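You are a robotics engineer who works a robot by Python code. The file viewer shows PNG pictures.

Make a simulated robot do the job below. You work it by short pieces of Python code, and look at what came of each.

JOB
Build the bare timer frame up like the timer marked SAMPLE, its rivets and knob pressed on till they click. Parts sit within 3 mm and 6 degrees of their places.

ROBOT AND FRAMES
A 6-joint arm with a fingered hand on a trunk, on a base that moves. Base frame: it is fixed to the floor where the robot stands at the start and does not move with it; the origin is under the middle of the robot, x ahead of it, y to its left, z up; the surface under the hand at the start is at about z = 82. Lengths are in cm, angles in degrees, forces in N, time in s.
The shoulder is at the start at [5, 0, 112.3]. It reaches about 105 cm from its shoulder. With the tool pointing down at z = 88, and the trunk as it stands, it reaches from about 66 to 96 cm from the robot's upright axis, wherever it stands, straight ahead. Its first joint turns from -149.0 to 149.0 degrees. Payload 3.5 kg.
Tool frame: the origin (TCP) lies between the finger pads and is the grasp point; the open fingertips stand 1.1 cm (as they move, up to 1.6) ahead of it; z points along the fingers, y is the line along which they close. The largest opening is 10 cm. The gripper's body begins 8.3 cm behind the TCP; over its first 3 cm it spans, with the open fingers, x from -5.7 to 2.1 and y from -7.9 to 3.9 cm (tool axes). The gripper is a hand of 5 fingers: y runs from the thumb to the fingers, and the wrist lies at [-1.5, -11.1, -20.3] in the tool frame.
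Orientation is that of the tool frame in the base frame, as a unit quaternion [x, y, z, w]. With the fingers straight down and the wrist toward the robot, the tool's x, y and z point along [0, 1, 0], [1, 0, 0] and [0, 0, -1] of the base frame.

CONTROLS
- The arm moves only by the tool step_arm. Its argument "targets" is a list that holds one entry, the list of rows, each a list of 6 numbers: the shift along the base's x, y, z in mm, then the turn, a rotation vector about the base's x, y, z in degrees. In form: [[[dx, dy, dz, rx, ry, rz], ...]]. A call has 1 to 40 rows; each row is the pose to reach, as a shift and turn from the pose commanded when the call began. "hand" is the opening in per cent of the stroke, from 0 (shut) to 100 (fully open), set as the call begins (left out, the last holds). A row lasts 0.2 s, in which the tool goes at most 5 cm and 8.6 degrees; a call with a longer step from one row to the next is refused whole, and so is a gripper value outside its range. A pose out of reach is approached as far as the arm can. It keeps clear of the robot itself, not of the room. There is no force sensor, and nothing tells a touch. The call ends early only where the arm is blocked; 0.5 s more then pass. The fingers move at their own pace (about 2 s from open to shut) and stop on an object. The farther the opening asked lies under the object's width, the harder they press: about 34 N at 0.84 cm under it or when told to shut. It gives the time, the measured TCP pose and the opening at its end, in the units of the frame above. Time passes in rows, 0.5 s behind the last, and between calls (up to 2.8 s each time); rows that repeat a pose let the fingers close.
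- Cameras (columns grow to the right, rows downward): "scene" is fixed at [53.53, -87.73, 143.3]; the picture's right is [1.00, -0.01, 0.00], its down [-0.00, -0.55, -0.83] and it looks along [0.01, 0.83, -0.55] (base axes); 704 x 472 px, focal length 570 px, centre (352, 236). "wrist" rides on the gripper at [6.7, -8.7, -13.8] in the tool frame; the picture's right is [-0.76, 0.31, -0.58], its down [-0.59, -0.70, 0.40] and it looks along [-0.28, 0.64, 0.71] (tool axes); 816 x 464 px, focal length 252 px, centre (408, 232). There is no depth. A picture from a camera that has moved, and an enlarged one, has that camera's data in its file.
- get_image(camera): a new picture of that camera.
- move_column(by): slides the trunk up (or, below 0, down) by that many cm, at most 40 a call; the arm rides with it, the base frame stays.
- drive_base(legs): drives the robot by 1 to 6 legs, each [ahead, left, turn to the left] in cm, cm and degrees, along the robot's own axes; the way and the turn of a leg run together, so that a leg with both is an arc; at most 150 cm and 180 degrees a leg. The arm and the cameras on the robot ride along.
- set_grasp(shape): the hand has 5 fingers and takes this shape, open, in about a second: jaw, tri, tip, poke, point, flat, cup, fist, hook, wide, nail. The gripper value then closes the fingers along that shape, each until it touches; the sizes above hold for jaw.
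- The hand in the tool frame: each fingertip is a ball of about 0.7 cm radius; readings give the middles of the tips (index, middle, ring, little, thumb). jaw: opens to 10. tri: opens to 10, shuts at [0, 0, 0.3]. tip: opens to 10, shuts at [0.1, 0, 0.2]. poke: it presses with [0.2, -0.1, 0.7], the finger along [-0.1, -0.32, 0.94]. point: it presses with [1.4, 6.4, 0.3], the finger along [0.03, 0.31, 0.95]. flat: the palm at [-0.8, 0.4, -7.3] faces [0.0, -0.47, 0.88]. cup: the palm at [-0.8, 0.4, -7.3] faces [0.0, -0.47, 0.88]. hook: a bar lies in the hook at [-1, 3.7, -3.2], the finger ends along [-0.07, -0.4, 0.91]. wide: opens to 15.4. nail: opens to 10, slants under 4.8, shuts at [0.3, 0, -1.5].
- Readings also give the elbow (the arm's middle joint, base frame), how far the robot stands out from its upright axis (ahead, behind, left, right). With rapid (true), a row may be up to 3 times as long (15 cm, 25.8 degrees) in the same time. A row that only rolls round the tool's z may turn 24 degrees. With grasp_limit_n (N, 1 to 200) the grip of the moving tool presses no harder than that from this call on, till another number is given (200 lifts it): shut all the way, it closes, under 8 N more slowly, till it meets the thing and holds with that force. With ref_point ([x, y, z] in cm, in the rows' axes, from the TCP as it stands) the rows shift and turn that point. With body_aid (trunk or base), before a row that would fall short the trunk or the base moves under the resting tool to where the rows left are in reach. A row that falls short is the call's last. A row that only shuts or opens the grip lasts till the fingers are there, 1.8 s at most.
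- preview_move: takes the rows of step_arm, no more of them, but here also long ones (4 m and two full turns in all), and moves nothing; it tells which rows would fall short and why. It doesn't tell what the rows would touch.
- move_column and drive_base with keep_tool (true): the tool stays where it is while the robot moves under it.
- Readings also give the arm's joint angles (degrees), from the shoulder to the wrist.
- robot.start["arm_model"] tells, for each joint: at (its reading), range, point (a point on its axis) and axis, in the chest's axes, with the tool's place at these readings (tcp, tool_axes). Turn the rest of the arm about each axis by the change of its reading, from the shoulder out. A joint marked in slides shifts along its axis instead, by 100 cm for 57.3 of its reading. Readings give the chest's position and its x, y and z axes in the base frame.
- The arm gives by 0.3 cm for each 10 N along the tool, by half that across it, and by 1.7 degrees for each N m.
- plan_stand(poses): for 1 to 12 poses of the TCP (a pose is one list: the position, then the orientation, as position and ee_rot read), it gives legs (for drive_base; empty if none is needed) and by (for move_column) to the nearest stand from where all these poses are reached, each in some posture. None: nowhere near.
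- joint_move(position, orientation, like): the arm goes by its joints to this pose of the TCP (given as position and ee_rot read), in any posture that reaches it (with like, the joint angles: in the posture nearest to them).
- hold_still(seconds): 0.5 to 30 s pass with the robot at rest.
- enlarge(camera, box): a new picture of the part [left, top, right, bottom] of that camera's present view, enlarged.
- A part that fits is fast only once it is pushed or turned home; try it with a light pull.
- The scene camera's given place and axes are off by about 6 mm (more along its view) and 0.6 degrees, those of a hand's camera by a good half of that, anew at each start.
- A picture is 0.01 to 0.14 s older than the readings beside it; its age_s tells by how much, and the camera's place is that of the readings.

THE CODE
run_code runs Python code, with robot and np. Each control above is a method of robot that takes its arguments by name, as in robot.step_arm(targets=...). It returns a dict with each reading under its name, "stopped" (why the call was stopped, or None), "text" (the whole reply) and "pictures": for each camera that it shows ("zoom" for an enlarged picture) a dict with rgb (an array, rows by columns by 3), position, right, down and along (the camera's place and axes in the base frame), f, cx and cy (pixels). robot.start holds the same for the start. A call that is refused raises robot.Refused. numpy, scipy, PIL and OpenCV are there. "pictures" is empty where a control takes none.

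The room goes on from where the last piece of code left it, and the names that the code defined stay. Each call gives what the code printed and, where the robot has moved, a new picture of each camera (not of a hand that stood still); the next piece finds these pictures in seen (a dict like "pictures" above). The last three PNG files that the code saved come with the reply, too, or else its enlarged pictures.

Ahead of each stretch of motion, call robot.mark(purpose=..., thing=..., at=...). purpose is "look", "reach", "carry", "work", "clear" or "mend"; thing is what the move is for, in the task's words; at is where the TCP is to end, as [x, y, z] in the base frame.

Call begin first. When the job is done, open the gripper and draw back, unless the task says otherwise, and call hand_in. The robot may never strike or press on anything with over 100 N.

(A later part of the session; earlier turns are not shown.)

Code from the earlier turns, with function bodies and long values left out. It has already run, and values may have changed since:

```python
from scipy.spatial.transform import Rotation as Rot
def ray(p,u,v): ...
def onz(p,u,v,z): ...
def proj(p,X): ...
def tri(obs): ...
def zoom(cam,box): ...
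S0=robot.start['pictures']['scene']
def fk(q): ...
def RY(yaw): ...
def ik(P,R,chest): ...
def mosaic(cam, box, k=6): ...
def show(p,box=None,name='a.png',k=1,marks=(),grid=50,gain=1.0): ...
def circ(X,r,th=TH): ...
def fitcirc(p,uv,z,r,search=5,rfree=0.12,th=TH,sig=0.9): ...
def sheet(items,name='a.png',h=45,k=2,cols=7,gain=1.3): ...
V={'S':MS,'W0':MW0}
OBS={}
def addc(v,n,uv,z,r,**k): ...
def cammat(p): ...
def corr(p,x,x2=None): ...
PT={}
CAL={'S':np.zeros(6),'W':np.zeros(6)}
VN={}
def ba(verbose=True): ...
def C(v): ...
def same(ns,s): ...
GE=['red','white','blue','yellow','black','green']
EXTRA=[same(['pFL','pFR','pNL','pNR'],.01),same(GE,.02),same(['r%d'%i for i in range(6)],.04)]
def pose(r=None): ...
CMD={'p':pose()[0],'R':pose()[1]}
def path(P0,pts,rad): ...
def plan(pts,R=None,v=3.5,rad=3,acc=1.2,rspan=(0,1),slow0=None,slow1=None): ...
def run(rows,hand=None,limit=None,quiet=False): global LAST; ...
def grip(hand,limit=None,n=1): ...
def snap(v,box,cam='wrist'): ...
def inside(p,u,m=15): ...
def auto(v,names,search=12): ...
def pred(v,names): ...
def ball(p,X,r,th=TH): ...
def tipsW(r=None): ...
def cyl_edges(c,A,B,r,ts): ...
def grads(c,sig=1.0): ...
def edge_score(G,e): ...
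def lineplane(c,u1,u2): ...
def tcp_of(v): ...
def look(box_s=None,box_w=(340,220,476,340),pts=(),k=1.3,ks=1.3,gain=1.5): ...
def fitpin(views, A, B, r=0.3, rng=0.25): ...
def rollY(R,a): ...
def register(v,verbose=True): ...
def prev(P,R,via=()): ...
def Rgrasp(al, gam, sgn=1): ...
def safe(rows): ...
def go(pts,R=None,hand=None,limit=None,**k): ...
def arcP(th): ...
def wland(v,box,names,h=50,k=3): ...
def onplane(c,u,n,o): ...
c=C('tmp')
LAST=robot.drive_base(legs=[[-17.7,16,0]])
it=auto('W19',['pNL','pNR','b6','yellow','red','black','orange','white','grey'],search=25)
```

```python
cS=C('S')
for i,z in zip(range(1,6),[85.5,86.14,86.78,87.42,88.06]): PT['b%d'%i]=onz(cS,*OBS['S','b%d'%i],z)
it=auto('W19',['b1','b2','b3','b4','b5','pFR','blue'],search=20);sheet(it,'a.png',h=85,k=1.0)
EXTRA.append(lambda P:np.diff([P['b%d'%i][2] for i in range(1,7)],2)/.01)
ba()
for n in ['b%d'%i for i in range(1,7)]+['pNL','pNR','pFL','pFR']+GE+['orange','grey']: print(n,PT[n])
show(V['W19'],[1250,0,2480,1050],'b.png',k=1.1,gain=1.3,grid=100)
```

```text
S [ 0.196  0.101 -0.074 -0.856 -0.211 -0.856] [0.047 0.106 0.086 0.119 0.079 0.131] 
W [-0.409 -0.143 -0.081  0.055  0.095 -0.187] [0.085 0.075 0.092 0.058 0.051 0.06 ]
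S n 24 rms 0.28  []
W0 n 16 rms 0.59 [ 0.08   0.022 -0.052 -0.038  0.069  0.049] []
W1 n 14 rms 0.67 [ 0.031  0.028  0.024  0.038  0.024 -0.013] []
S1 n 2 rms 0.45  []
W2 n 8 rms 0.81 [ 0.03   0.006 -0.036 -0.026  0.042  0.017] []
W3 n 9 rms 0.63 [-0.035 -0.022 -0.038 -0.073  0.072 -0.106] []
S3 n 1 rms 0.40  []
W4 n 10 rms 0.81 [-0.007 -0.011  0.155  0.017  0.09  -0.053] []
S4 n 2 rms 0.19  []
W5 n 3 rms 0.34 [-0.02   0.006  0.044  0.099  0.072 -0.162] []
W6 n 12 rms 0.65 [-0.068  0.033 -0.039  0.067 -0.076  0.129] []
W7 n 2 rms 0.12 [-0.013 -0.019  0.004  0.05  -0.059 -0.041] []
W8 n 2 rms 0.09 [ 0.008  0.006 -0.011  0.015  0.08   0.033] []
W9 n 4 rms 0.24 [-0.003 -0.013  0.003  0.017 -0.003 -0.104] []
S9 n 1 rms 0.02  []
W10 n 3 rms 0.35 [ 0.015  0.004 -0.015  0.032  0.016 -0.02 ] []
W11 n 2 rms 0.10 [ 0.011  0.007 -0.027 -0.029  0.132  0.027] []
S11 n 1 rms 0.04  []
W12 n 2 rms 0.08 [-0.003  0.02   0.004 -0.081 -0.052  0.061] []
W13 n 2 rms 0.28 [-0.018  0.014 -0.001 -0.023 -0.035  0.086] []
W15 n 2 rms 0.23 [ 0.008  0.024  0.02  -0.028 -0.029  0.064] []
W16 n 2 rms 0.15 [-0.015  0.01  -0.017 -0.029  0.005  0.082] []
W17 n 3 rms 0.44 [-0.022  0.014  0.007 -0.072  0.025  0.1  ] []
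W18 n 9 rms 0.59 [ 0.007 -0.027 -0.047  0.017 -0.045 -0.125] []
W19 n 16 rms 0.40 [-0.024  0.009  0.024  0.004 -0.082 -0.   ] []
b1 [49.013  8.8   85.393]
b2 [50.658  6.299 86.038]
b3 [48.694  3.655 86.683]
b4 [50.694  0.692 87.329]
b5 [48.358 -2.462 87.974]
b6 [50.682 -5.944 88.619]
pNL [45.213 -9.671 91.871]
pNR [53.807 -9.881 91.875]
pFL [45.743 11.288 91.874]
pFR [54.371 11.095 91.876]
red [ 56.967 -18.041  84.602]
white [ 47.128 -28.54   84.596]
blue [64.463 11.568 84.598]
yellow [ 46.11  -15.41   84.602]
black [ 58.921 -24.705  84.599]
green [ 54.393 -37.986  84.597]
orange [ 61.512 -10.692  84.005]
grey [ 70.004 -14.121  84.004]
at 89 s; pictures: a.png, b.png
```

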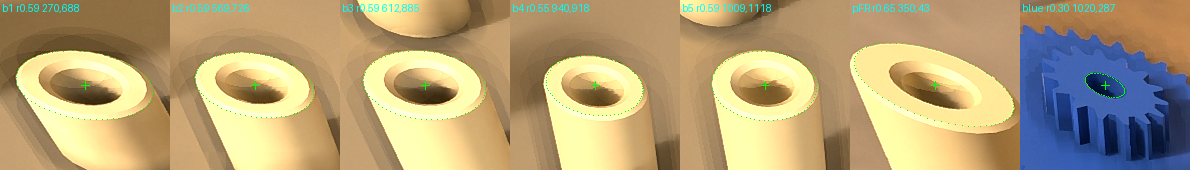

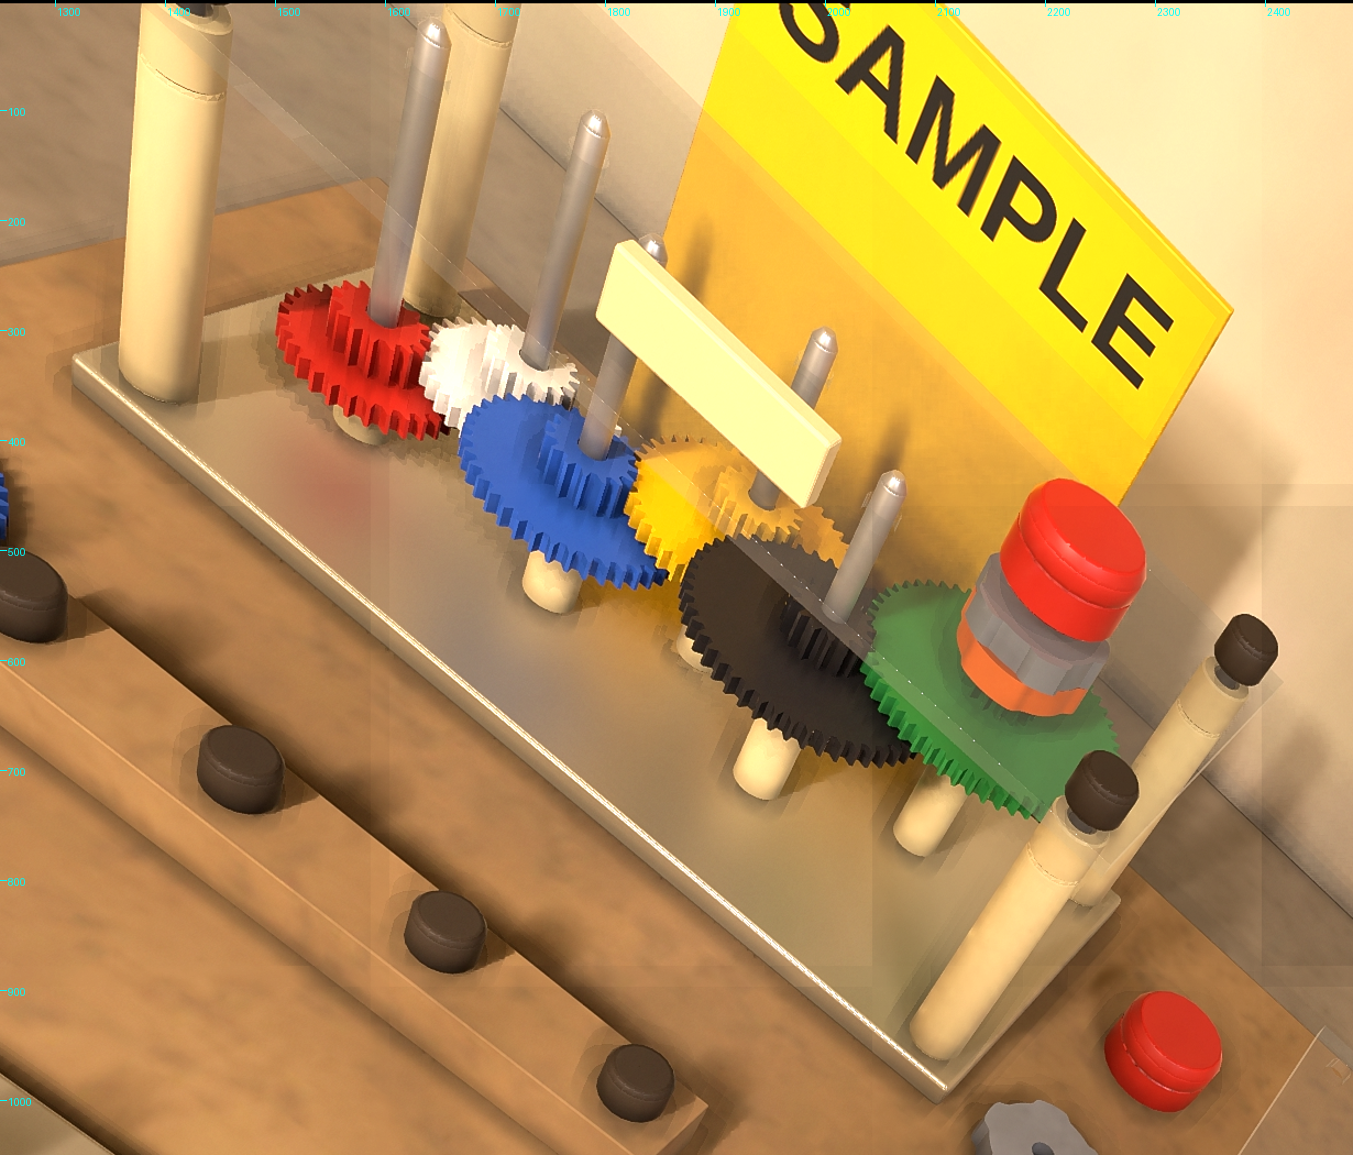

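```python
cS,cw=C('S'),C('W19')
for a,b in [((436,24),(311,187)),((595,117),(411,243)),((826,333),(463,380)),((895,477),(376,459))]:
    print(tri([(cw,1250+a[0]/1.1,a[1]/1.1),(cS,1120+b[0]/1.5,b[1]/1.5)]))
LP=9.1
def crop(c,box):
    l,t,r,b=[int(x) for x in box];l=max(l,0);t=max(t,0);q=dict(c);q['rgb']=c['rgb'][t:b,l:r];q['cx']=c['cx']-l;q['cy']=c['cy']-t;return q
def around(c,X,m=60):
    u=proj(c,np.atleast_2d(X));return crop(c,np.r_[u.min(0)-m,u.max(0)+m])
def ssnap(X,m=14,v='tmps'):
    u=proj(corr(S0,CAL['S']),np.atleast_2d(X));snap(v,np.r_[u.min(0)-m,u.max(0)+m],'scene');return C(v)
def pin_in_hand(v,top=(.3,-.15,-2.3),rng=.9,extra=(),ts=(.45,.93),tw=(.4,.93)):
    p,R=tcp_of(v);T=p+R@np.array(top);B=T+[0,0,-LP]
    cs=ssnap([T,B]+list(extra),m=22);cw=around(C(v),[T,B]+list(extra),110)
    Gs,Gw=grads(cs,1.2),grads(cw,1.5)
    def sc(x):
        a=T+[x[0],x[1],0];b=B+[x[2],x[3],0];s=0
        for e in cyl_edges(cs,a,b,.3,np.linspace(*ts,30)): s+=edge_score(Gs,e)
        for e in cyl_edges(cw,a,b,.3,np.linspace(*tw,30)): s+=edge_score(Gw,e)
        return -s
    from scipy.optimize import differential_evolution
    s=differential_evolution(sc,[(-.3,.3)]*2+[(-rng,rng)]*2,seed=1,tol=1e-4,popsize=20,maxiter=150,polish=False)
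    T=T+[s.x[0],s.x[1],0];B=B+[s.x[2],s.x[3],0];d=(B-T)/np.linalg.norm(B-T);B=T+LP*d
    print('top',T,'foot',B,'tilt xy',np.degrees(d[:2]),'foot in tool',R.T@(B-p),'top in tool',R.T@(T-p))
    for c,n,k in((cw,'a.png',1.5),(cs,'b.png',1.8)):
        show(c,None,n,k=k,gain=1.4,marks=list(cyl_edges(c,T,B,.3,np.linspace(.03,.97,30)))+[proj(c,T),proj(c,B)]+[proj(c,x) for x in extra])
    return T,B
T,B=pin_in_hand('W19')
```

```text
(array([74.457,  8.173, 93.099]), [0.017727012853606804, 0.017727012853573924])
(array([76.128,  5.732, 93.049]), [0.035614265521910486, 0.035614265521915454])
(array([76.118,  0.053, 93.062]), [0.006881928667460945, 0.006881928667481013])
(array([73.813, -3.064, 93.074]), [0.02964886778969089, 0.029648867789694285])
top [ 47.048 -19.322 103.231] foot [ 47.032 -19.417  94.131] tilt xy [-0.103 -0.602] foot in tool [0.069 0.029 6.799] top in tool [ 0.165  0.025 -2.3  ]
at 89 s; pictures: a.png, b.png
```

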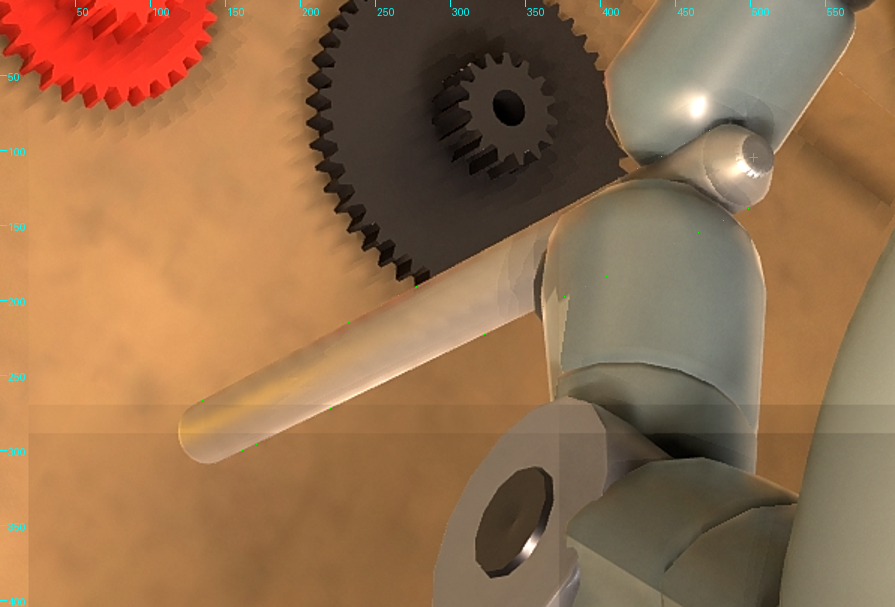

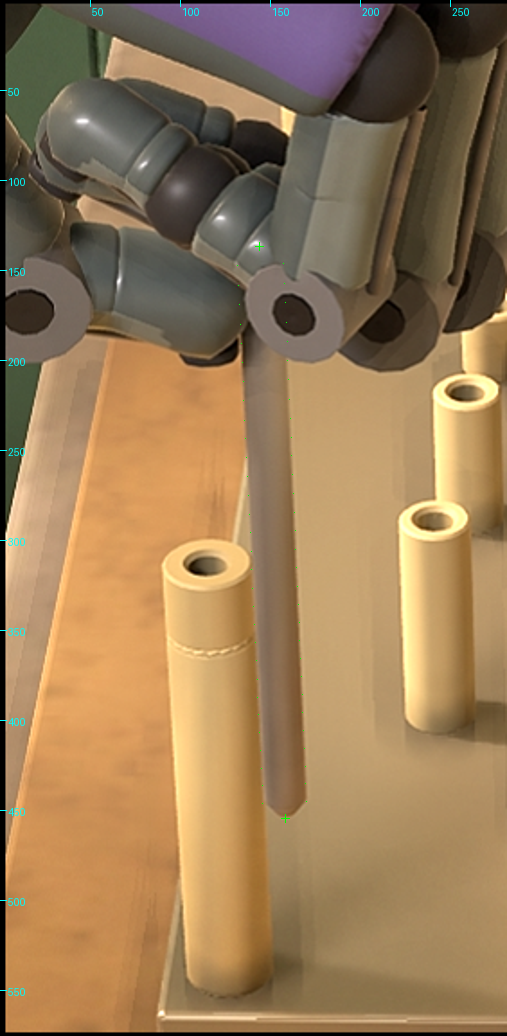

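```python
p,R=tcp_of('W19');CMD['p'],CMD['R']=p.copy(),R.copy();ft=R.T@(B-p)
Pp=PT['b1']+[0,0,.55]-RY(0)@ft
robot.mark(purpose='carry',thing='pin',at=(Pp-[0,0,1.9]).round(2).tolist())
go([Pp+[0,0,7.5],Pp],RY(0),v=3,acc=.8,rad=6,slow1=(1.5,.8))
snap('W20',[0,0,476,464])
it=auto('W20',['b2','b3','b4','b5','b6','pFR','pFL','blue'],search=25);sheet(it,'c.png',h=85,k=1.0);register('W20')
T,B=pin_in_hand('W20',extra=[PT['b1']]);print(B-PT['b1'])
```

```text
t 92.6 rows 16 pos [49.07  8.7  92.75] err [ 0.087 -0.031  0.008] rot err [0.081 0.081 0.162] w 0.09 tips [0.46, 0.71, -1.61] [-0.78, -1.47, -4.68] [0.29, -0.9, -1.61] stop None
W20 VN [-0.004  0.029  0.035  0.118  0.023  0.109] res {'b2': 1.4, 'b3': 4.9, 'b4': 31.1, 'b5': 6.6, 'pFR': 1.5, 'pFL': 1.3, 'blue': 1.3} tcp [48.919  8.727 92.816] tcp-cmd [-0.064 -0.004  0.073] rot [-0.048  0.261  0.036]
top [49.028  8.83  95.116] foot [48.979  8.757 86.016] tilt xy [-0.311 -0.455] foot in tool [0.036 0.091 6.799] top in tool [ 0.101  0.099 -2.301]
[-0.034 -0.043  0.623]
at 93 s; pictures: scene, wrist, c.png, a.png, b.png
```

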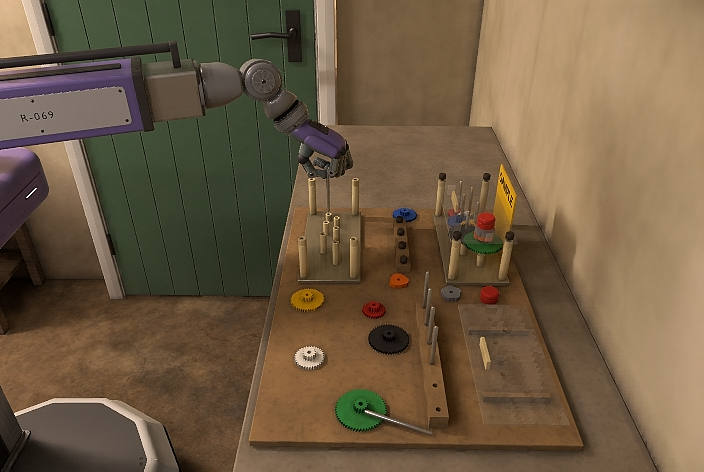

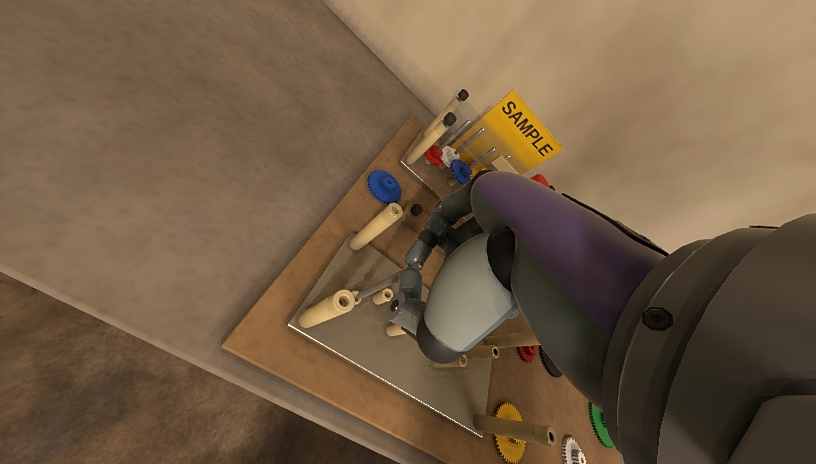

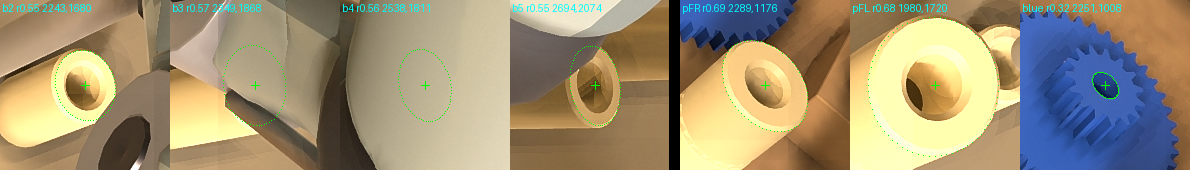

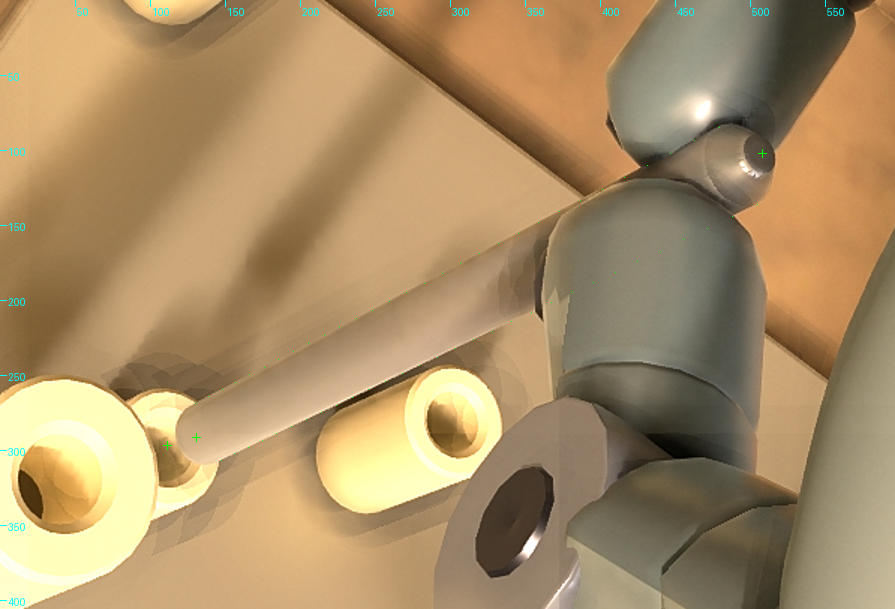

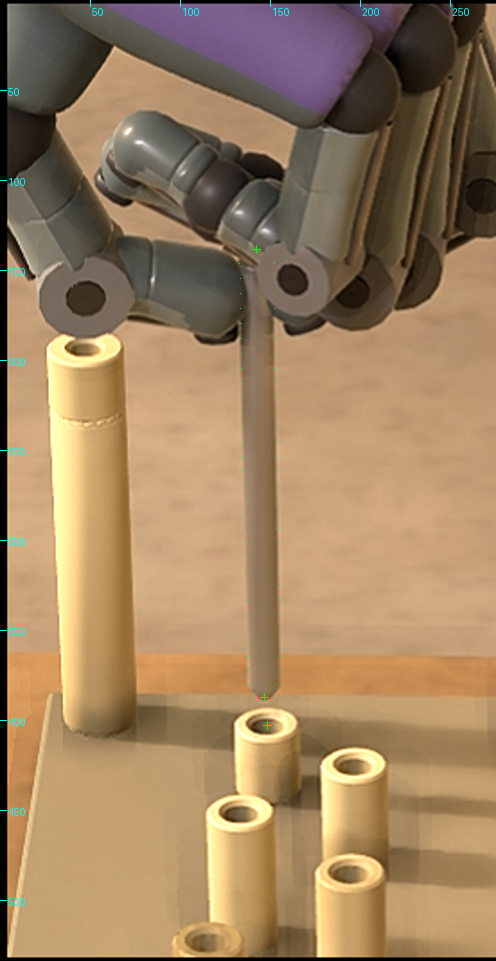

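```python
for n in('b3','b4','b5'): OBS.pop(('W20',n),None)
register('W20');p,R=tcp_of('W20');CMD['p']=p.copy()
d=PT['b1']-B;robot.mark(purpose='carry',thing='pin',at=(p+[d[0],d[1],-1.9]).round(2).tolist())
go([p+[d[0],d[1],-.4],p+[d[0]+.02,d[1]+.02,-1.9]],v=.6,rad=.2)
def quick(names,v='tmp',box=(300,180,476,380),search=22,sh=False):
    for k in [k for k in OBS if k[0]==v]: del OBS[k]
    VN.pop(v,None);snap(v,list(box));it=auto(v,names,search=search);register(v)
    if sh: sheet(it,'c.png',h=85,k=1.0)
    return tcp_of(v)
quick(['b2','pFR','pFL','blue'],'W21',box=(300,160,476,380))
T,B=pin_in_hand('W21',extra=[PT['b1']],ts=(.35,.8),tw=(.4,.75));print(B-PT['b1'])
```

```text
W20 VN [0.019 0.007 0.05  0.132 0.016 0.074] res {'b2': 0.7, 'pFR': 0.9, 'pFL': 1.1, 'blue': 0.8} tcp [48.941  8.727 92.781] tcp-cmd [-0.042 -0.003  0.039] rot [-0.025  0.238  0.051]
t 93.8 rows 4 pos [49.04  8.78 90.73] err [ 0.045 -0.01  -0.151] rot err [0.081 0.081 0.162] w 0.09 tips [0.46, 0.71, -1.61] [-0.78, -1.47, -4.68] [0.29, -0.9, -1.61] stop None
W21 VN [-0.027  0.034  0.077 -0.167 -0.022  0.039] res {'b2': 1.8, 'pFR': 1.5, 'pFL': 0.8, 'blue': 1.2} tcp [49.024  8.78  90.862] tcp-cmd [ 0.029 -0.01  -0.019] rot [-0.084  0.245  0.084]
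top [49.082  8.917 93.162] foot [49.016  8.794 84.063] tilt xy [-0.415 -0.775] foot in tool [0.024 0.021 6.799] top in tool [ 0.133  0.048 -2.301]
[ 0.003 -0.006 -1.33 ]
at 94 s; pictures: scene, wrist, a.png, b.png
```

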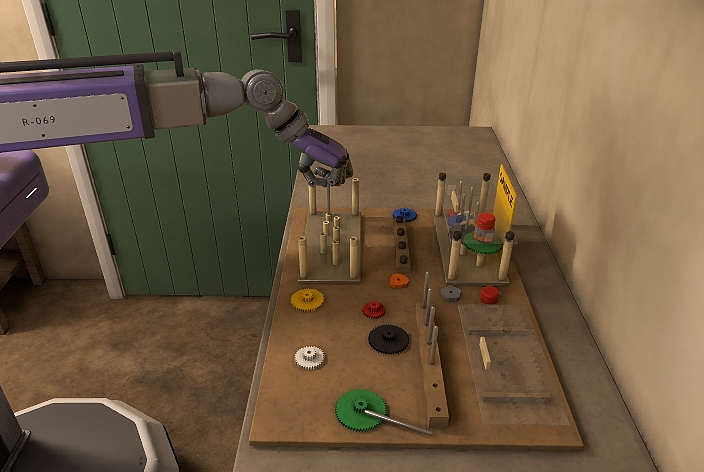

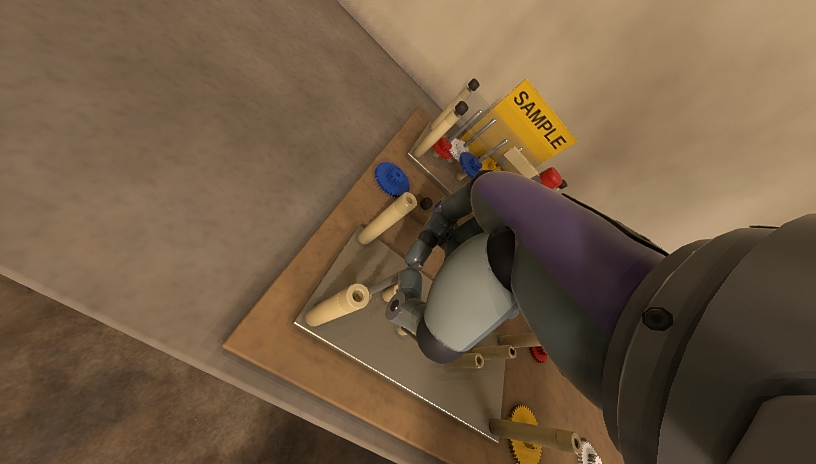

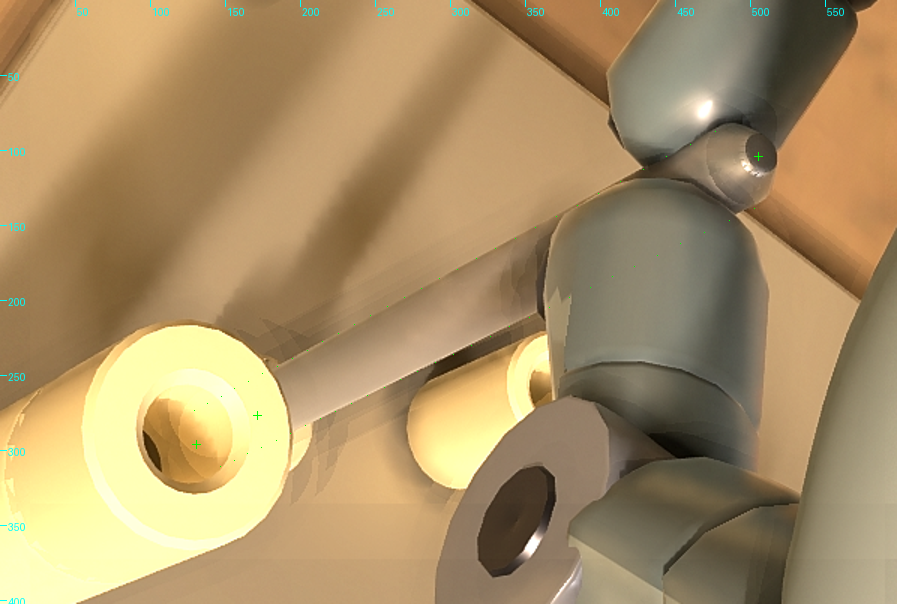

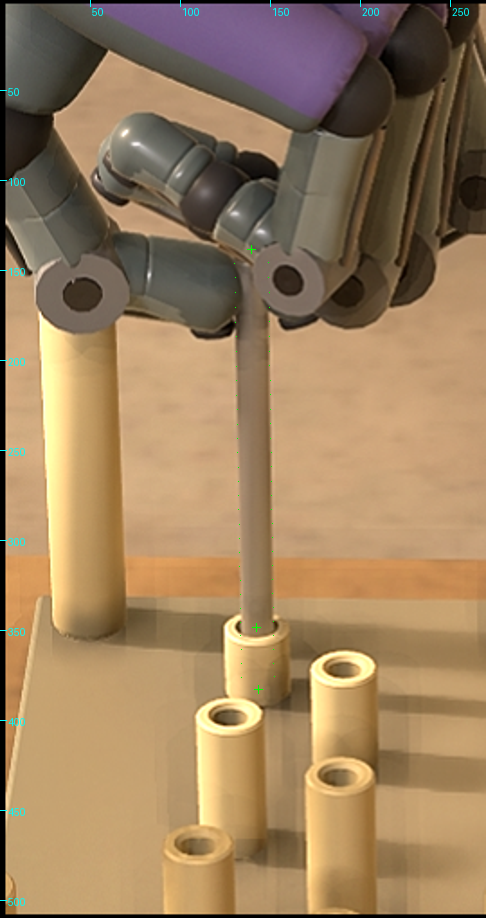

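```python
snap('S21',[285,115,365,195],'scene');cs=C('S21');p,R=tcp_of('W21')
mk=[]
for y in range(-8,8,2):
    for z in range(-10,1,2): mk.append(proj(cs,p+R@[0,y,z]))
show(cs,None,'a.png',k=2.2,gain=1.7,marks=mk)
snap('W21b',[340,150,680,400]);VN['W21b']=VN['W21'].copy();show(V['W21b'],None,'b.png',k=.6,gain=1.5,grid=200)
```

```text
at 94 s; pictures: a.png, b.png
```

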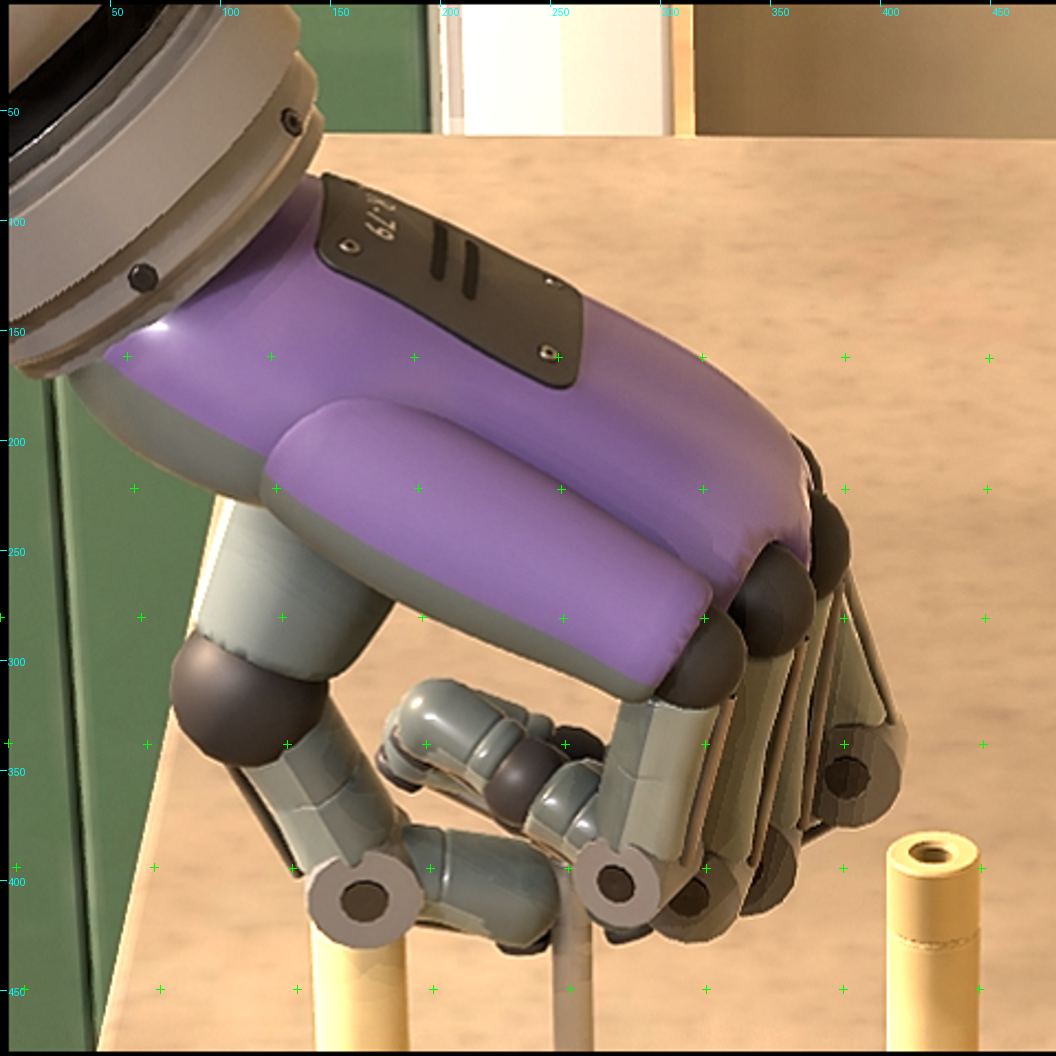

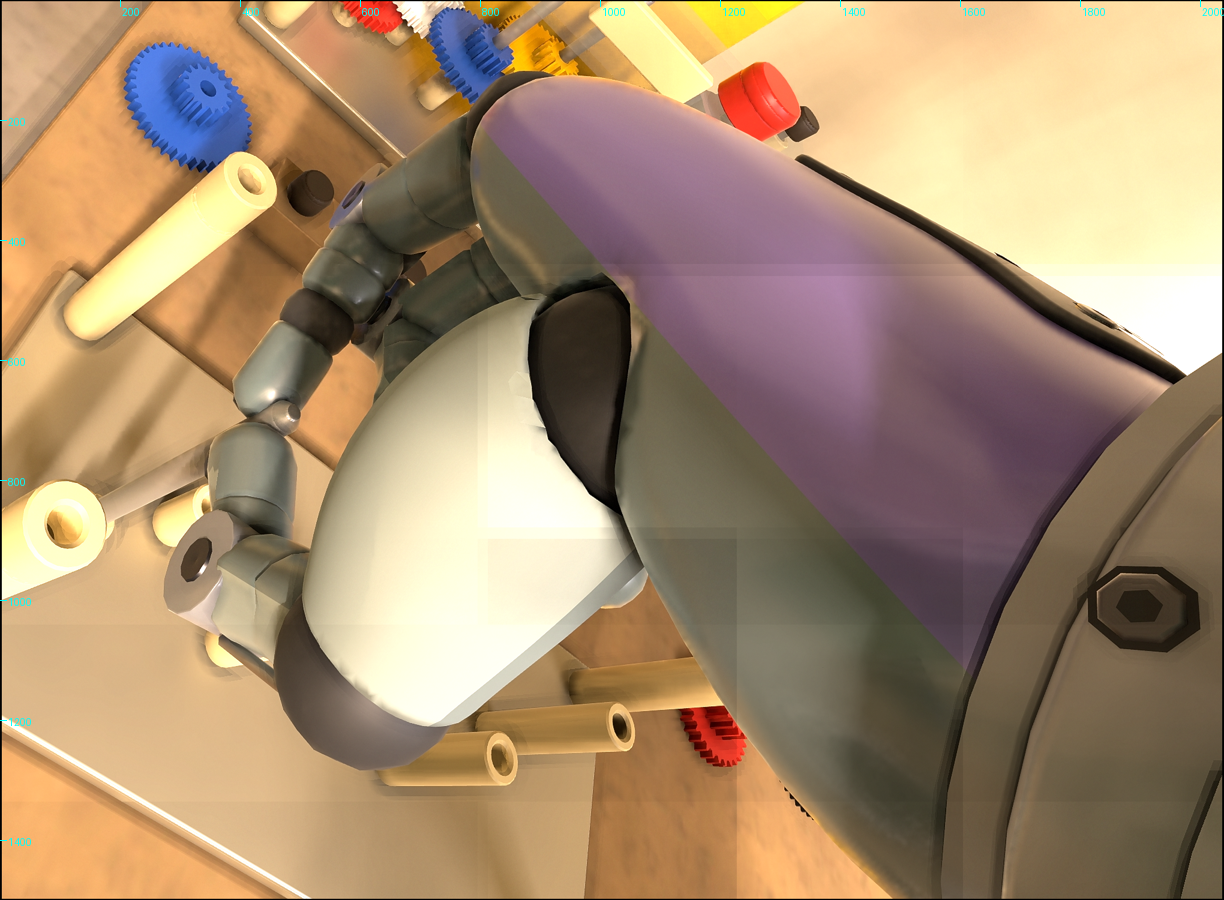

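```python
cs=C('S21');cw=C('W21b')
def tl(X): return R.T@(X-p)
def atx(u,x):
    o,d=ray(cs,u[0]/2.2,u[1]/2.2);o=tl(o);d=R.T@d;return o+d*(x-o[0])/d[0]
print('thumb MCP',tl(tri([(cs,250/2.2,688/2.2),(cw,373/.6,668/.6)])[0]))
for n,u,x in [('thumb IP',(365,900),-.75),('little PIP',(616,883),-4.8),('ring PIP',(690,897),-3.5),('middle PIP',(752,868),-1.7),('index PIP',(848,778),.2),('little MCP',(697,658),-4.9),('ring MCP',(762,600),-3.05),('mid MCP',(797,545),-.85),('idx MCP',(770,490),1.4),('nail t',(550,945),.2),('nail i',(610,935),.3),('little DIP',(528,788),-3.7),('palm heel',(275,490),-5.2),('flange',(20,375),-3)]: print(n,atx(u,x))
for n,u,y in [('thumb IP face',(196,558),-3.0),('idx PIP face',(352,196),3.9)]:
    o,d=ray(cw,u[0]/.6,u[1]/.6);o=tl(o);d=R.T@d;print(n,o+d*(y-o[1])/d[1])
cS=C('S');ZB=None
for g,u in [('red',None)]: pass
it=[]
for g in GE:
    mk=[proj(cS,circ(PT[g]-[0,0,dz],r_)) for dz,r_ in [(0,1.0),(.85,{'red':1.95,'white':2.2,'blue':2.45,'yellow':2.8,'black':3.05,'green':3.4}[g]),(1.4,{'red':1.95,'white':2.2,'blue':2.45,'yellow':2.8,'black':3.05,'green':3.4}[g])]]
    it.append((g,cS,proj(cS,PT[g])+[0,25],mk))
sheet(it,'a.png',h=165,k=1.3,cols=3)
```

```text
thumb MCP [-0.506 -4.473 -5.137]
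thumb IP [-0.75  -2.916 -1.876]
little PIP [-4.8    0.818 -4.289]
ring PIP [-3.5    1.818 -3.384]
middle PIP [-1.7    2.678 -2.898]
index PIP [ 0.2    4.057 -3.365]
little MCP [-4.9    1.963 -7.774]
ring MCP [-3.05   2.838 -7.751]
mid MCP [-0.85   3.321 -7.544]
idx MCP [ 1.4    2.936 -7.343]
nail t [ 0.2   -0.294 -0.633]
nail i [ 0.3    0.583 -0.745]
little DIP [-3.7   -0.412 -5.191]
palm heel [ -5.2    -3.634 -10.386]
flange [ -3.     -7.178 -11.056]
thumb IP face [ 0.695 -3.    -1.92 ]
idx PIP face [ 1.228  3.9   -3.667]
at 94 s; pictures: a.png
```

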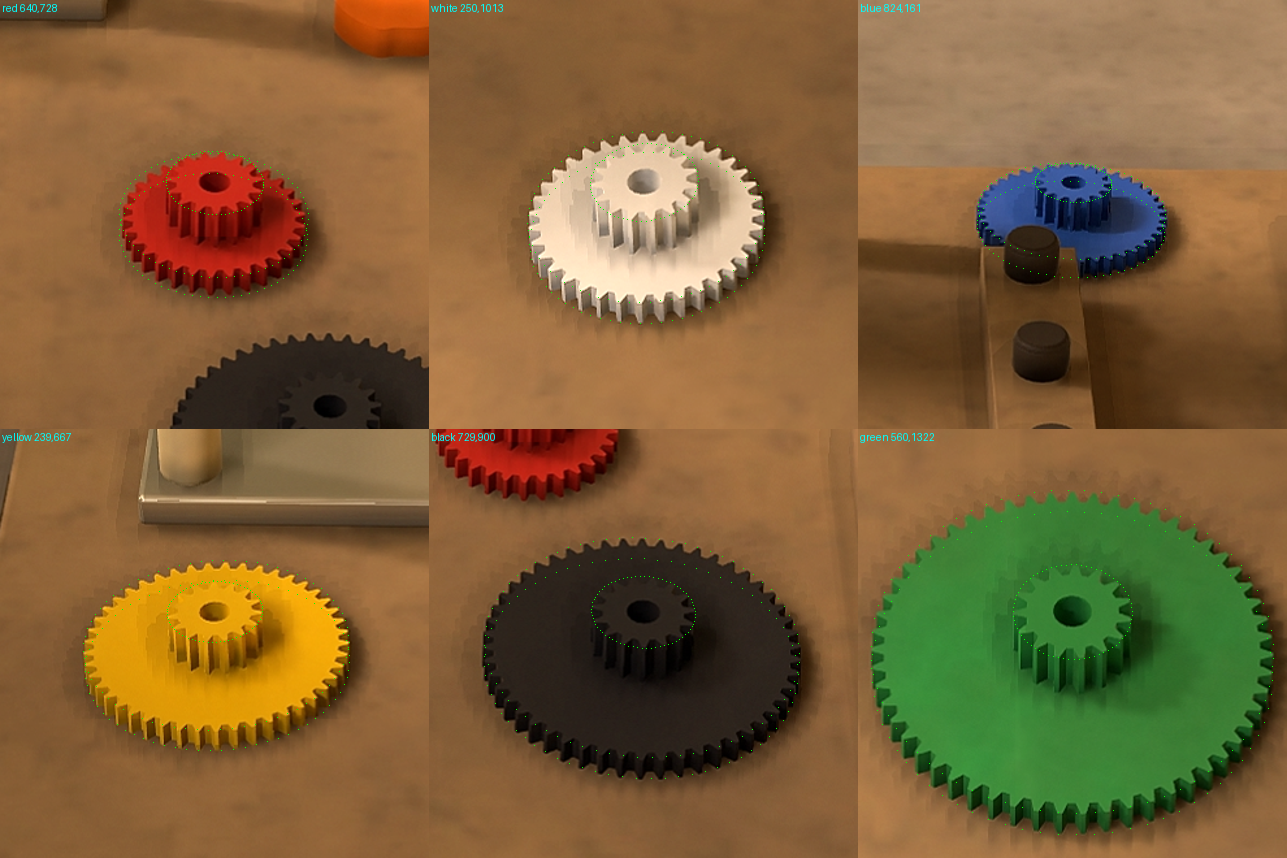

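```python
ZB=83.2;GR=dict(red=1.88,white=2.19,blue=2.5,yellow=2.8,black=3.1,green=3.4)
def hand_spheres(w):
    ch=[[(0.2,-(w/2+.76),-1.5,.76),(0,-(w/2+2.8),-1.75,.88),(-.5,-4.5-.25*w,-5.1,1.15),(-.3,-3.4,-9,1.6)],
        [(.3,w/2+.7,-1.5,.7),(.45,w/2+2.1,-2.3,.72),(.7,3.9+.45*w,-3.45,.85),(1.4,2.9,-7.3,.95)],
        [(-.85,3.3,-7.5,.95),(-1,3,-3,.85),(-.9,-1.1,-3.2,.66)],[(-3.05,2.8,-7.75,.92),(-2.75,2.3,-3.5,.85),(-2.4,-1.75,-4,.7)],
        [(-4.9,2,-7.8,.9),(-4.1,1.4,-4.3,.8),(-3.3,-1.6,-4.9,.7)],[(-1.5,-6.5,-14,4.2),(-1.5,-11.1,-20.3,5.5)],[(6.9,-9.4,-14.6,2.3),(3,-8,-15,1)]]
    ch+=[[(x,1.2,-8.6,1.5),(x,-3.5,-11.1,1.5)] for x in(.8,-.8,-2.5,-4.3)]
    S=[];lab=[]
    for k,c in enumerate(ch):
        c=np.array(c,float)
        for a,b in zip(c[:-1],c[1:]):
            for t in np.linspace(0,1,int(np.linalg.norm((a-b)[:3])/.35)+2): S.append(a+(b-a)*t);lab.append(['thumb','index','middle','ring','little','flange','camera','palm','palm','palm','palm'][k])
    return np.array(S),lab
ENV={}
def cylE(n,X,r,z0=ZB): ENV[n]=('c',np.array(X,float),r,z0)
for n in['pFL','pFR','pNL','pNR']: cylE(n,PT[n],.7)
for i in range(1,7): cylE('b%d'%i,PT['b%d'%i],.6)
for i in range(4): cylE('r%d'%i,PT['r%d'%i],.3)
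def gearE(g,top): cylE(g,top,1.0,top[2]-1.4);cylE(g+'w',np.array(top)-[0,0,.9],GR[g],top[2]-1.4)
for g in GE: gearE(g,PT[g])
cylE('orange',PT['orange'],1.7);cylE('grey',PT['grey'],1.6)
ENV['rack']=('b',np.array([63,-40.8,ZB]),np.array([65.8,-18.3,85.5]))
ENV['frame']=('b',np.array([44.1,-10.9,ZB]),np.array([55.5,12.4,84.1]))
ENV['rivrack']=('b',np.array([61.4,-8.6,ZB]),np.array([64,7.3,85.9]))
ENV['sample']=('b',np.array([69.6,-11.2,ZB]),np.array([81,11.9,94.8]))
ENV['board']=('b',np.array([30,-60,0]),np.array([95,60,ZB]))
cylE('pin1',[*PT['b1'][:2],93.07],.3)
def clear(P,R,w,skip=(),env=None):
    S,lab=hand_spheres(w);X=np.array(P)+S[:,:3]@R.T;best=(99,)
    for n,e in (env or ENV).items():
        if n in skip: continue
        if e[0]=='c':
            dr=np.linalg.norm(X[:,:2]-e[1][:2],axis=1)-e[2];dz=np.maximum(X[:,2]-e[1][2],e[3]-X[:,2])
            d=np.hypot(np.maximum(dr,0),np.maximum(dz,0))+np.minimum(np.maximum(dr,dz),0)
        else:
            q=np.maximum(e[1]-X,X-e[2]);d=np.linalg.norm(np.maximum(q,0),axis=1)+np.minimum(q.max(1),0)
        d=d-S[:,3];j=d.argmin()
        if d[j]<best[0]: best=(round(float(d[j]),2),n,lab[j])
    return best
GT=np.array([.3,0,-1.55])   # middle of the pinion's top, tool frame
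print('pick')
for g in GE:
    print(g,[(y,)+clear(PT[g]-RY(y)@GT,RY(y),3.2,skip=(g,g+'w','board')) for y in(-90,-60,-40,-20,0,20,40)])
print('place: lowest gap to the seat with 0.3 clearance')
E2=dict(ENV)
for i,g in enumerate(GE):
    b=PT['b%d'%(i+1)];row=[]
    for y in range(-100,51,10):
        for h in np.arange(7,-.01,-.25):
            c=clear(b+[0,0,1.4+h]-RY(y)@GT,RY(y),2.9,skip=('pin%d'%(i+1),),env=E2)
            if c[0]<.3: h+=.25;break
        row.append((y,float(h)))
    print(g,row)
    E2['pin%d'%(i+1)]=('c',np.r_[b[:2],93.07],.3,ZB);E2[g]=('c',b+[0,0,1.4],1.0,b[2]);E2[g+'w']=('c',b+[0,0,.5],GR[g],b[2])
```

```text
pick
red [(-90, 0.89, 'blackw', 'index'), (-60, 0.9, 'blackw', 'index'), (-40, 1.11, 'rack', 'index'), (-20, 0.48, 'rack', 'index'), (0, 0.54, 'rack', 'index'), (20, 1.97, 'rack', 'middle'), (40, 1.69, 'rack', 'ring')]
white [(-90, 4.53, 'greenw', 'index'), (-60, 3.38, 'greenw', 'index'), (-40, 3.68, 'greenw', 'index'), (-20, 4.77, 'greenw', 'index'), (0, 4.2, 'blackw', 'index'), (20, 4.03, 'blackw', 'index'), (40, 4.76, 'blackw', 'index')]
blue [(-90, -0.07, 'rivrack', 'index'), (-60, 0.14, 'rivrack', 'ring'), (-40, -0.06, 'sample', 'index'), (-20, -0.87, 'sample', 'index'), (0, -0.78, 'sample', 'index'), (20, 0.44, 'sample', 'ring'), (40, -0.64, 'sample', 'little')]
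yellow [(-90, -1.4, 'pNL', 'thumb'), (-60, 0.31, 'frame', 'thumb'), (-40, 1.68, 'frame', 'thumb'), (-20, 2.73, 'pNL', 'palm'), (0, 3.11, 'pNL', 'palm'), (20, 2.46, 'frame', 'index'), (40, 1.51, 'frame', 'index')]
black [(-90, 0.55, 'redw', 'thumb'), (-60, 0.61, 'rack', 'index'), (-40, -0.17, 'rack', 'index'), (-20, -0.53, 'rack', 'index'), (0, -0.63, 'rack', 'index'), (20, -0.48, 'rack', 'index'), (40, -0.4, 'r2', 'little')]
green [(-90, 4.02, 'r2', 'camera'), (-60, 4.5, 'whitew', 'thumb'), (-40, 3.54, 'rack', 'index'), (-20, 2.74, 'rack', 'index'), (0, 2.57, 'rack', 'index'), (20, 3.01, 'rack', 'index'), (40, 4.03, 'rack', 'index')]
place: lowest gap to the seat with 0.3 clearance
red [(-100, 3.75), (-90, 3.75), (-80, 3.5), (-70, 1.75), (-60, 6.0), (-50, 6.25), (-40, 6.25), (-30, 6.25), (-20, 6.0), (-10, 0.0), (0, 2.75), (10, 4.5), (20, 4.75), (30, 4.5), (40, 0.0), (50, 0.0)]
white [(-100, 4.25), (-90, 3.25), (-80, 6.5), (-70, 6.75), (-60, 6.75), (-50, 6.75), (-40, 6.5), (-30, 0.5), (-20, 0.0), (-10, 0.0), (0, 0.0), (10, 0.0), (20, 0.0), (30, 0.25), (40, 3.75), (50, 4.0)]
blue [(-100, 6.0), (-90, 5.75), (-80, 0.0), (-70, 0.0), (-60, 0.0), (-50, 0.0), (-40, 0.0), (-30, 0.0), (-20, 0.0), (-10, 0.0), (0, 0.0), (10, 0.25), (20, 1.25), (30, 5.0), (40, 5.75), (50, 5.75)]
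yellow [(-100, 4.5), (-90, 4.75), (-80, 5.0), (-70, 5.5), (-60, 5.5), (-50, 5.5), (-40, 5.0), (-30, 0.25), (-20, 0.0), (-10, 0.0), (0, 0.0), (10, 0.0), (20, 0.0), (30, 0.0), (40, 0.5), (50, 0.5)]
black [(-100, 2.75), (-90, 2.0), (-80, 0.0), (-70, 0.0), (-60, 0.0), (-50, 0.0), (-40, 0.0), (-30, 0.0), (-20, 0.0), (-10, 0.0), (0, 0.0), (10, 0.0), (20, 0.0), (30, 1.25), (40, 4.0), (50, 4.25)]
green [(-100, 0.75), (-90, 0.25), (-80, 3.25), (-70, 4.0), (-60, 4.25), (-50, 4.0), (-40, 3.25), (-30, 1.0), (-20, 0.25), (-10, 0.75), (0, 1.0), (10, 1.0), (20, 0.5), (30, 0.75), (40, 0.0), (50, 0.0)]
at 94 s; pictures: none, as the robot has not moved
```

```python
def check(rows,w,skip=(),m=.25):
    worst=(99,)
    full=np.vstack([np.zeros(6),rows]);full=np.vstack([full,(full[1:]+full[:-1])/2])
    for r_ in full:
        P=CMD['p']+r_[:3]/10;R=Rot.from_rotvec(np.radians(r_[3:])).as_matrix()@CMD['R']
        c=clear(P,R,w,skip)
        if c[0]<worst[0]: worst=c+(P.round(1).tolist(),)
    print('clearance',worst)
    if worst[0]<m: raise RuntimeError('too near')
def move(pts,R=None,hand=None,limit=None,w=3,skip=(),m=.25,wait=0,**k):
    rows=plan(pts,R,**k);check(rows,w,skip,m)
    if wait: rows=np.vstack([np.zeros((wait,6)),rows])
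    safe(rows);return run(rows,hand,limit)
p,R=tcp_of('W21');CMD['p']=p.copy()
robot.mark(purpose='clear',thing='pin',at=(p+[0,0,3]).round(2).tolist())
move(p+[0,0,3.2],hand=30,wait=1,skip=('pin1',),v=1.6)
Rg=RY(0);Pg=PT['red']-Rg@GT
robot.mark(purpose='reach',thing='red gear',at=Pg.round(2).tolist())
move([p+[1,-3,4.5],Pg+[0,0,12],Pg+[0,0,.9]],Rg,rad=[2,6],skip=('red','redw'),slow1=(1.5,1))
print(LAST['fingertips'])
quick(['red','black','white','green'],'W22',box=(300,200,476,464))
p,R=tcp_of('W22');print('gear in tool',R.T@(PT['red']-p))
show(V['W22'],[350,50,1050,750],'a.png',k=1.2,gain=1.4)
cs=ssnap([p+[-5,0,5],p+[6,0,-2]]);show(cs,None,'b.png',k=1.5,gain=1.5)
cs=ssnap([PT['b1'],PT['b1']+[0,0,8]]);show(cs,None,'c.png',k=1.5,gain=1.3,marks=[proj(cs,np.r_[PT['b1'][:2],93.07])])
```

```text
clearance (0.99, 'pFL', 'thumb', [49.0, 8.8, 90.9])
t 96.1 rows 4 pos [48.96  8.66 94.04] err [-0.064 -0.12  -0.022] rot err [0.081 0.081 0.162] w 2.99 tips [0.28, 2.17, -1.32] [-0.88, -1.28, -3.17] [0.22, -2.28, -1.49] stop None
clearance (1.28, 'rack', 'index', [57.0, -18.3, 84.0])
t 99.4 rows 14 pos [ 57.01 -18.42  83.86] err [ 0.043 -0.079 -0.092] rot err [0.081 0.081 0.162] w 2.99 tips [0.28, 2.17, -1.32] [-0.88, -1.28, -3.17] [0.22, -2.28, -1.49] stop None
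[[0.28, 2.17, -1.32], [-0.88, -1.28, -3.17], [-2.25, -1.52, -4.03], [-3.28, -1.58, -4.89], [0.22, -2.28, -1.49]]
W22 VN [-0.     0.016 -0.008 -0.088 -0.022 -0.044] res {'red': 0.2} tcp [ 57.055 -18.377  83.88 ] tcp-cmd [ 0.088 -0.036 -0.072] rot [0.045 0.21  0.03 ]
gear in tool [ 0.336 -0.091 -0.722]
at 99 s; pictures: scene, wrist, a.png, b.png, c.png
```

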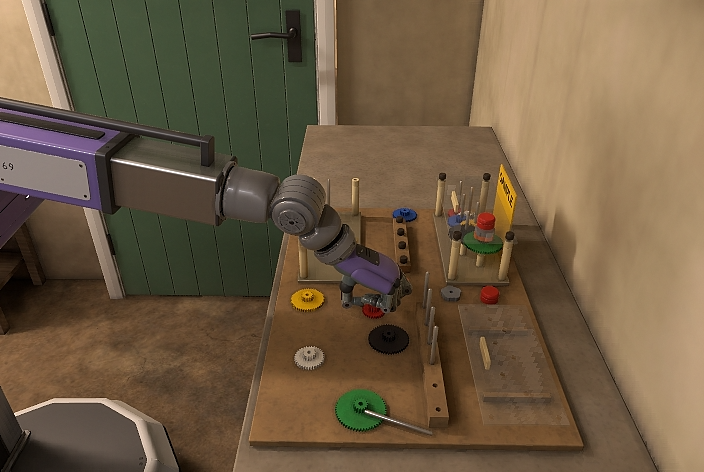

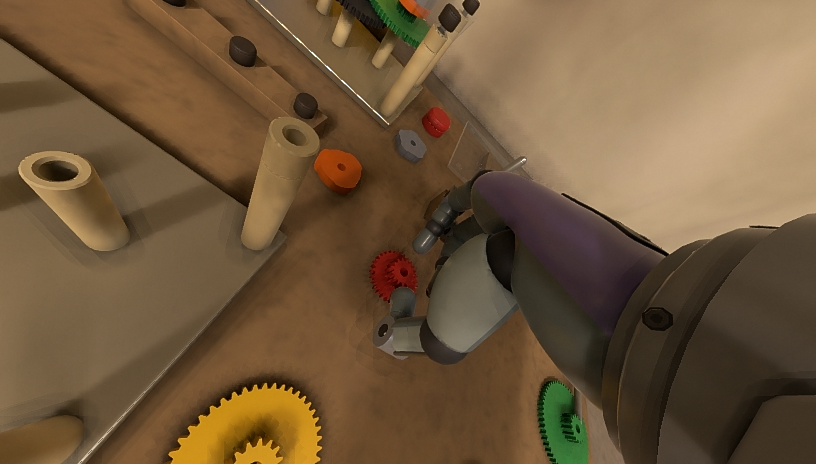

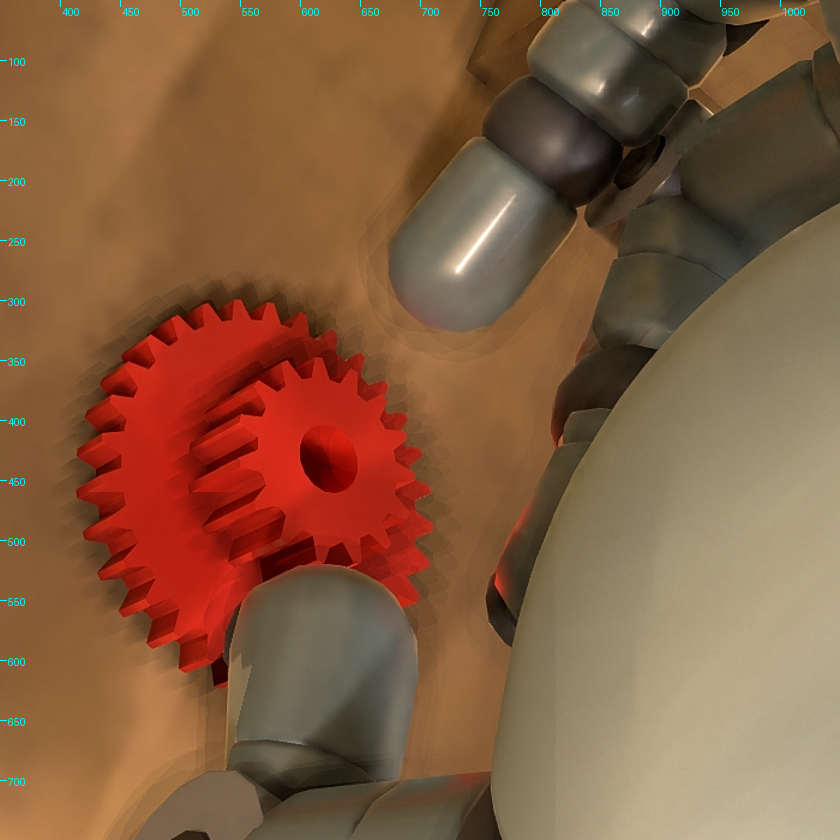

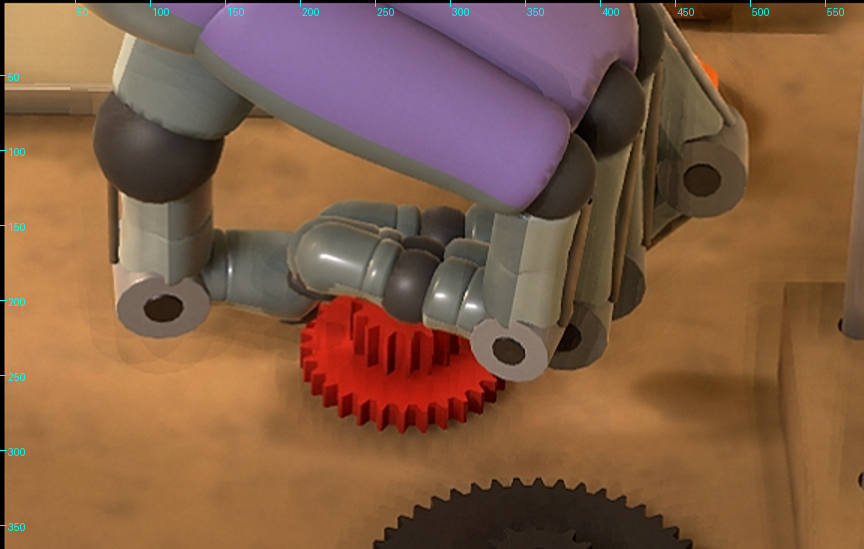

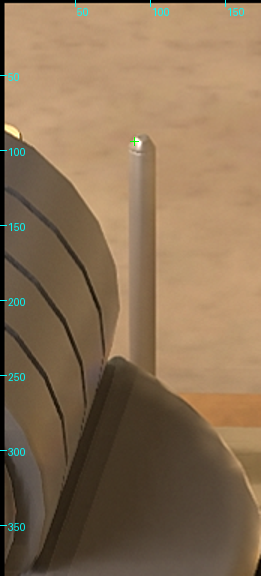

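```python
CMD['p']=p.copy()
robot.mark(purpose='reach',thing='red gear',at=Pg.round(2).tolist())
go(PT['red']-RY(0)@[.33,-.03,-1.55],v=.6)
grip(0,limit=5)
snap('tmp',[360,220,476,340]);show(V['tmp'],None,'a.png',k=1.0,gain=1.4)
robot.mark(purpose='carry',thing='red gear',at=[49,8.5,93.5])
go(CMD['p']+[0,0,2.5],v=.8)
snap('tmp',[360,220,476,340]);show(V['tmp'],None,'c.png',k=1.0,gain=1.4)
p=CMD['p'];cs=ssnap([p+[-5,0,5],p+[6,0,-2]]);show(cs,None,'b.png',k=1.5,gain=1.5)
```

```text
t 100.2 rows 2 pos [ 57.02 -18.44  82.94] err [ 0.023 -0.069 -0.112] rot err [0.081 0.081 0.162] w 2.99 tips [0.28, 2.17, -1.32] [-0.88, -1.28, -3.17] [0.22, -2.28, -1.49] stop None
t 101.8 rows 1 pos [ 57.02 -18.44  82.99] err [ 0.023 -0.069 -0.062] rot err [0.081 0.081 0.162] w 1.57 tips [0.36, 1.45, -1.41] [-0.76, -1.51, -3.94] [0.3, -1.72, -1.5] stop None
t 103.0 rows 4 pos [ 57.01 -18.41  85.58] err [ 0.013 -0.039  0.028] rot err [0.081 0.081 0.162] w 1.57 tips [0.36, 1.45, -1.41] [-0.82, -1.58, -4.56] [0.3, -1.72, -1.5] stop None
at 103 s; pictures: scene, wrist, a.png, c.png, b.png
```

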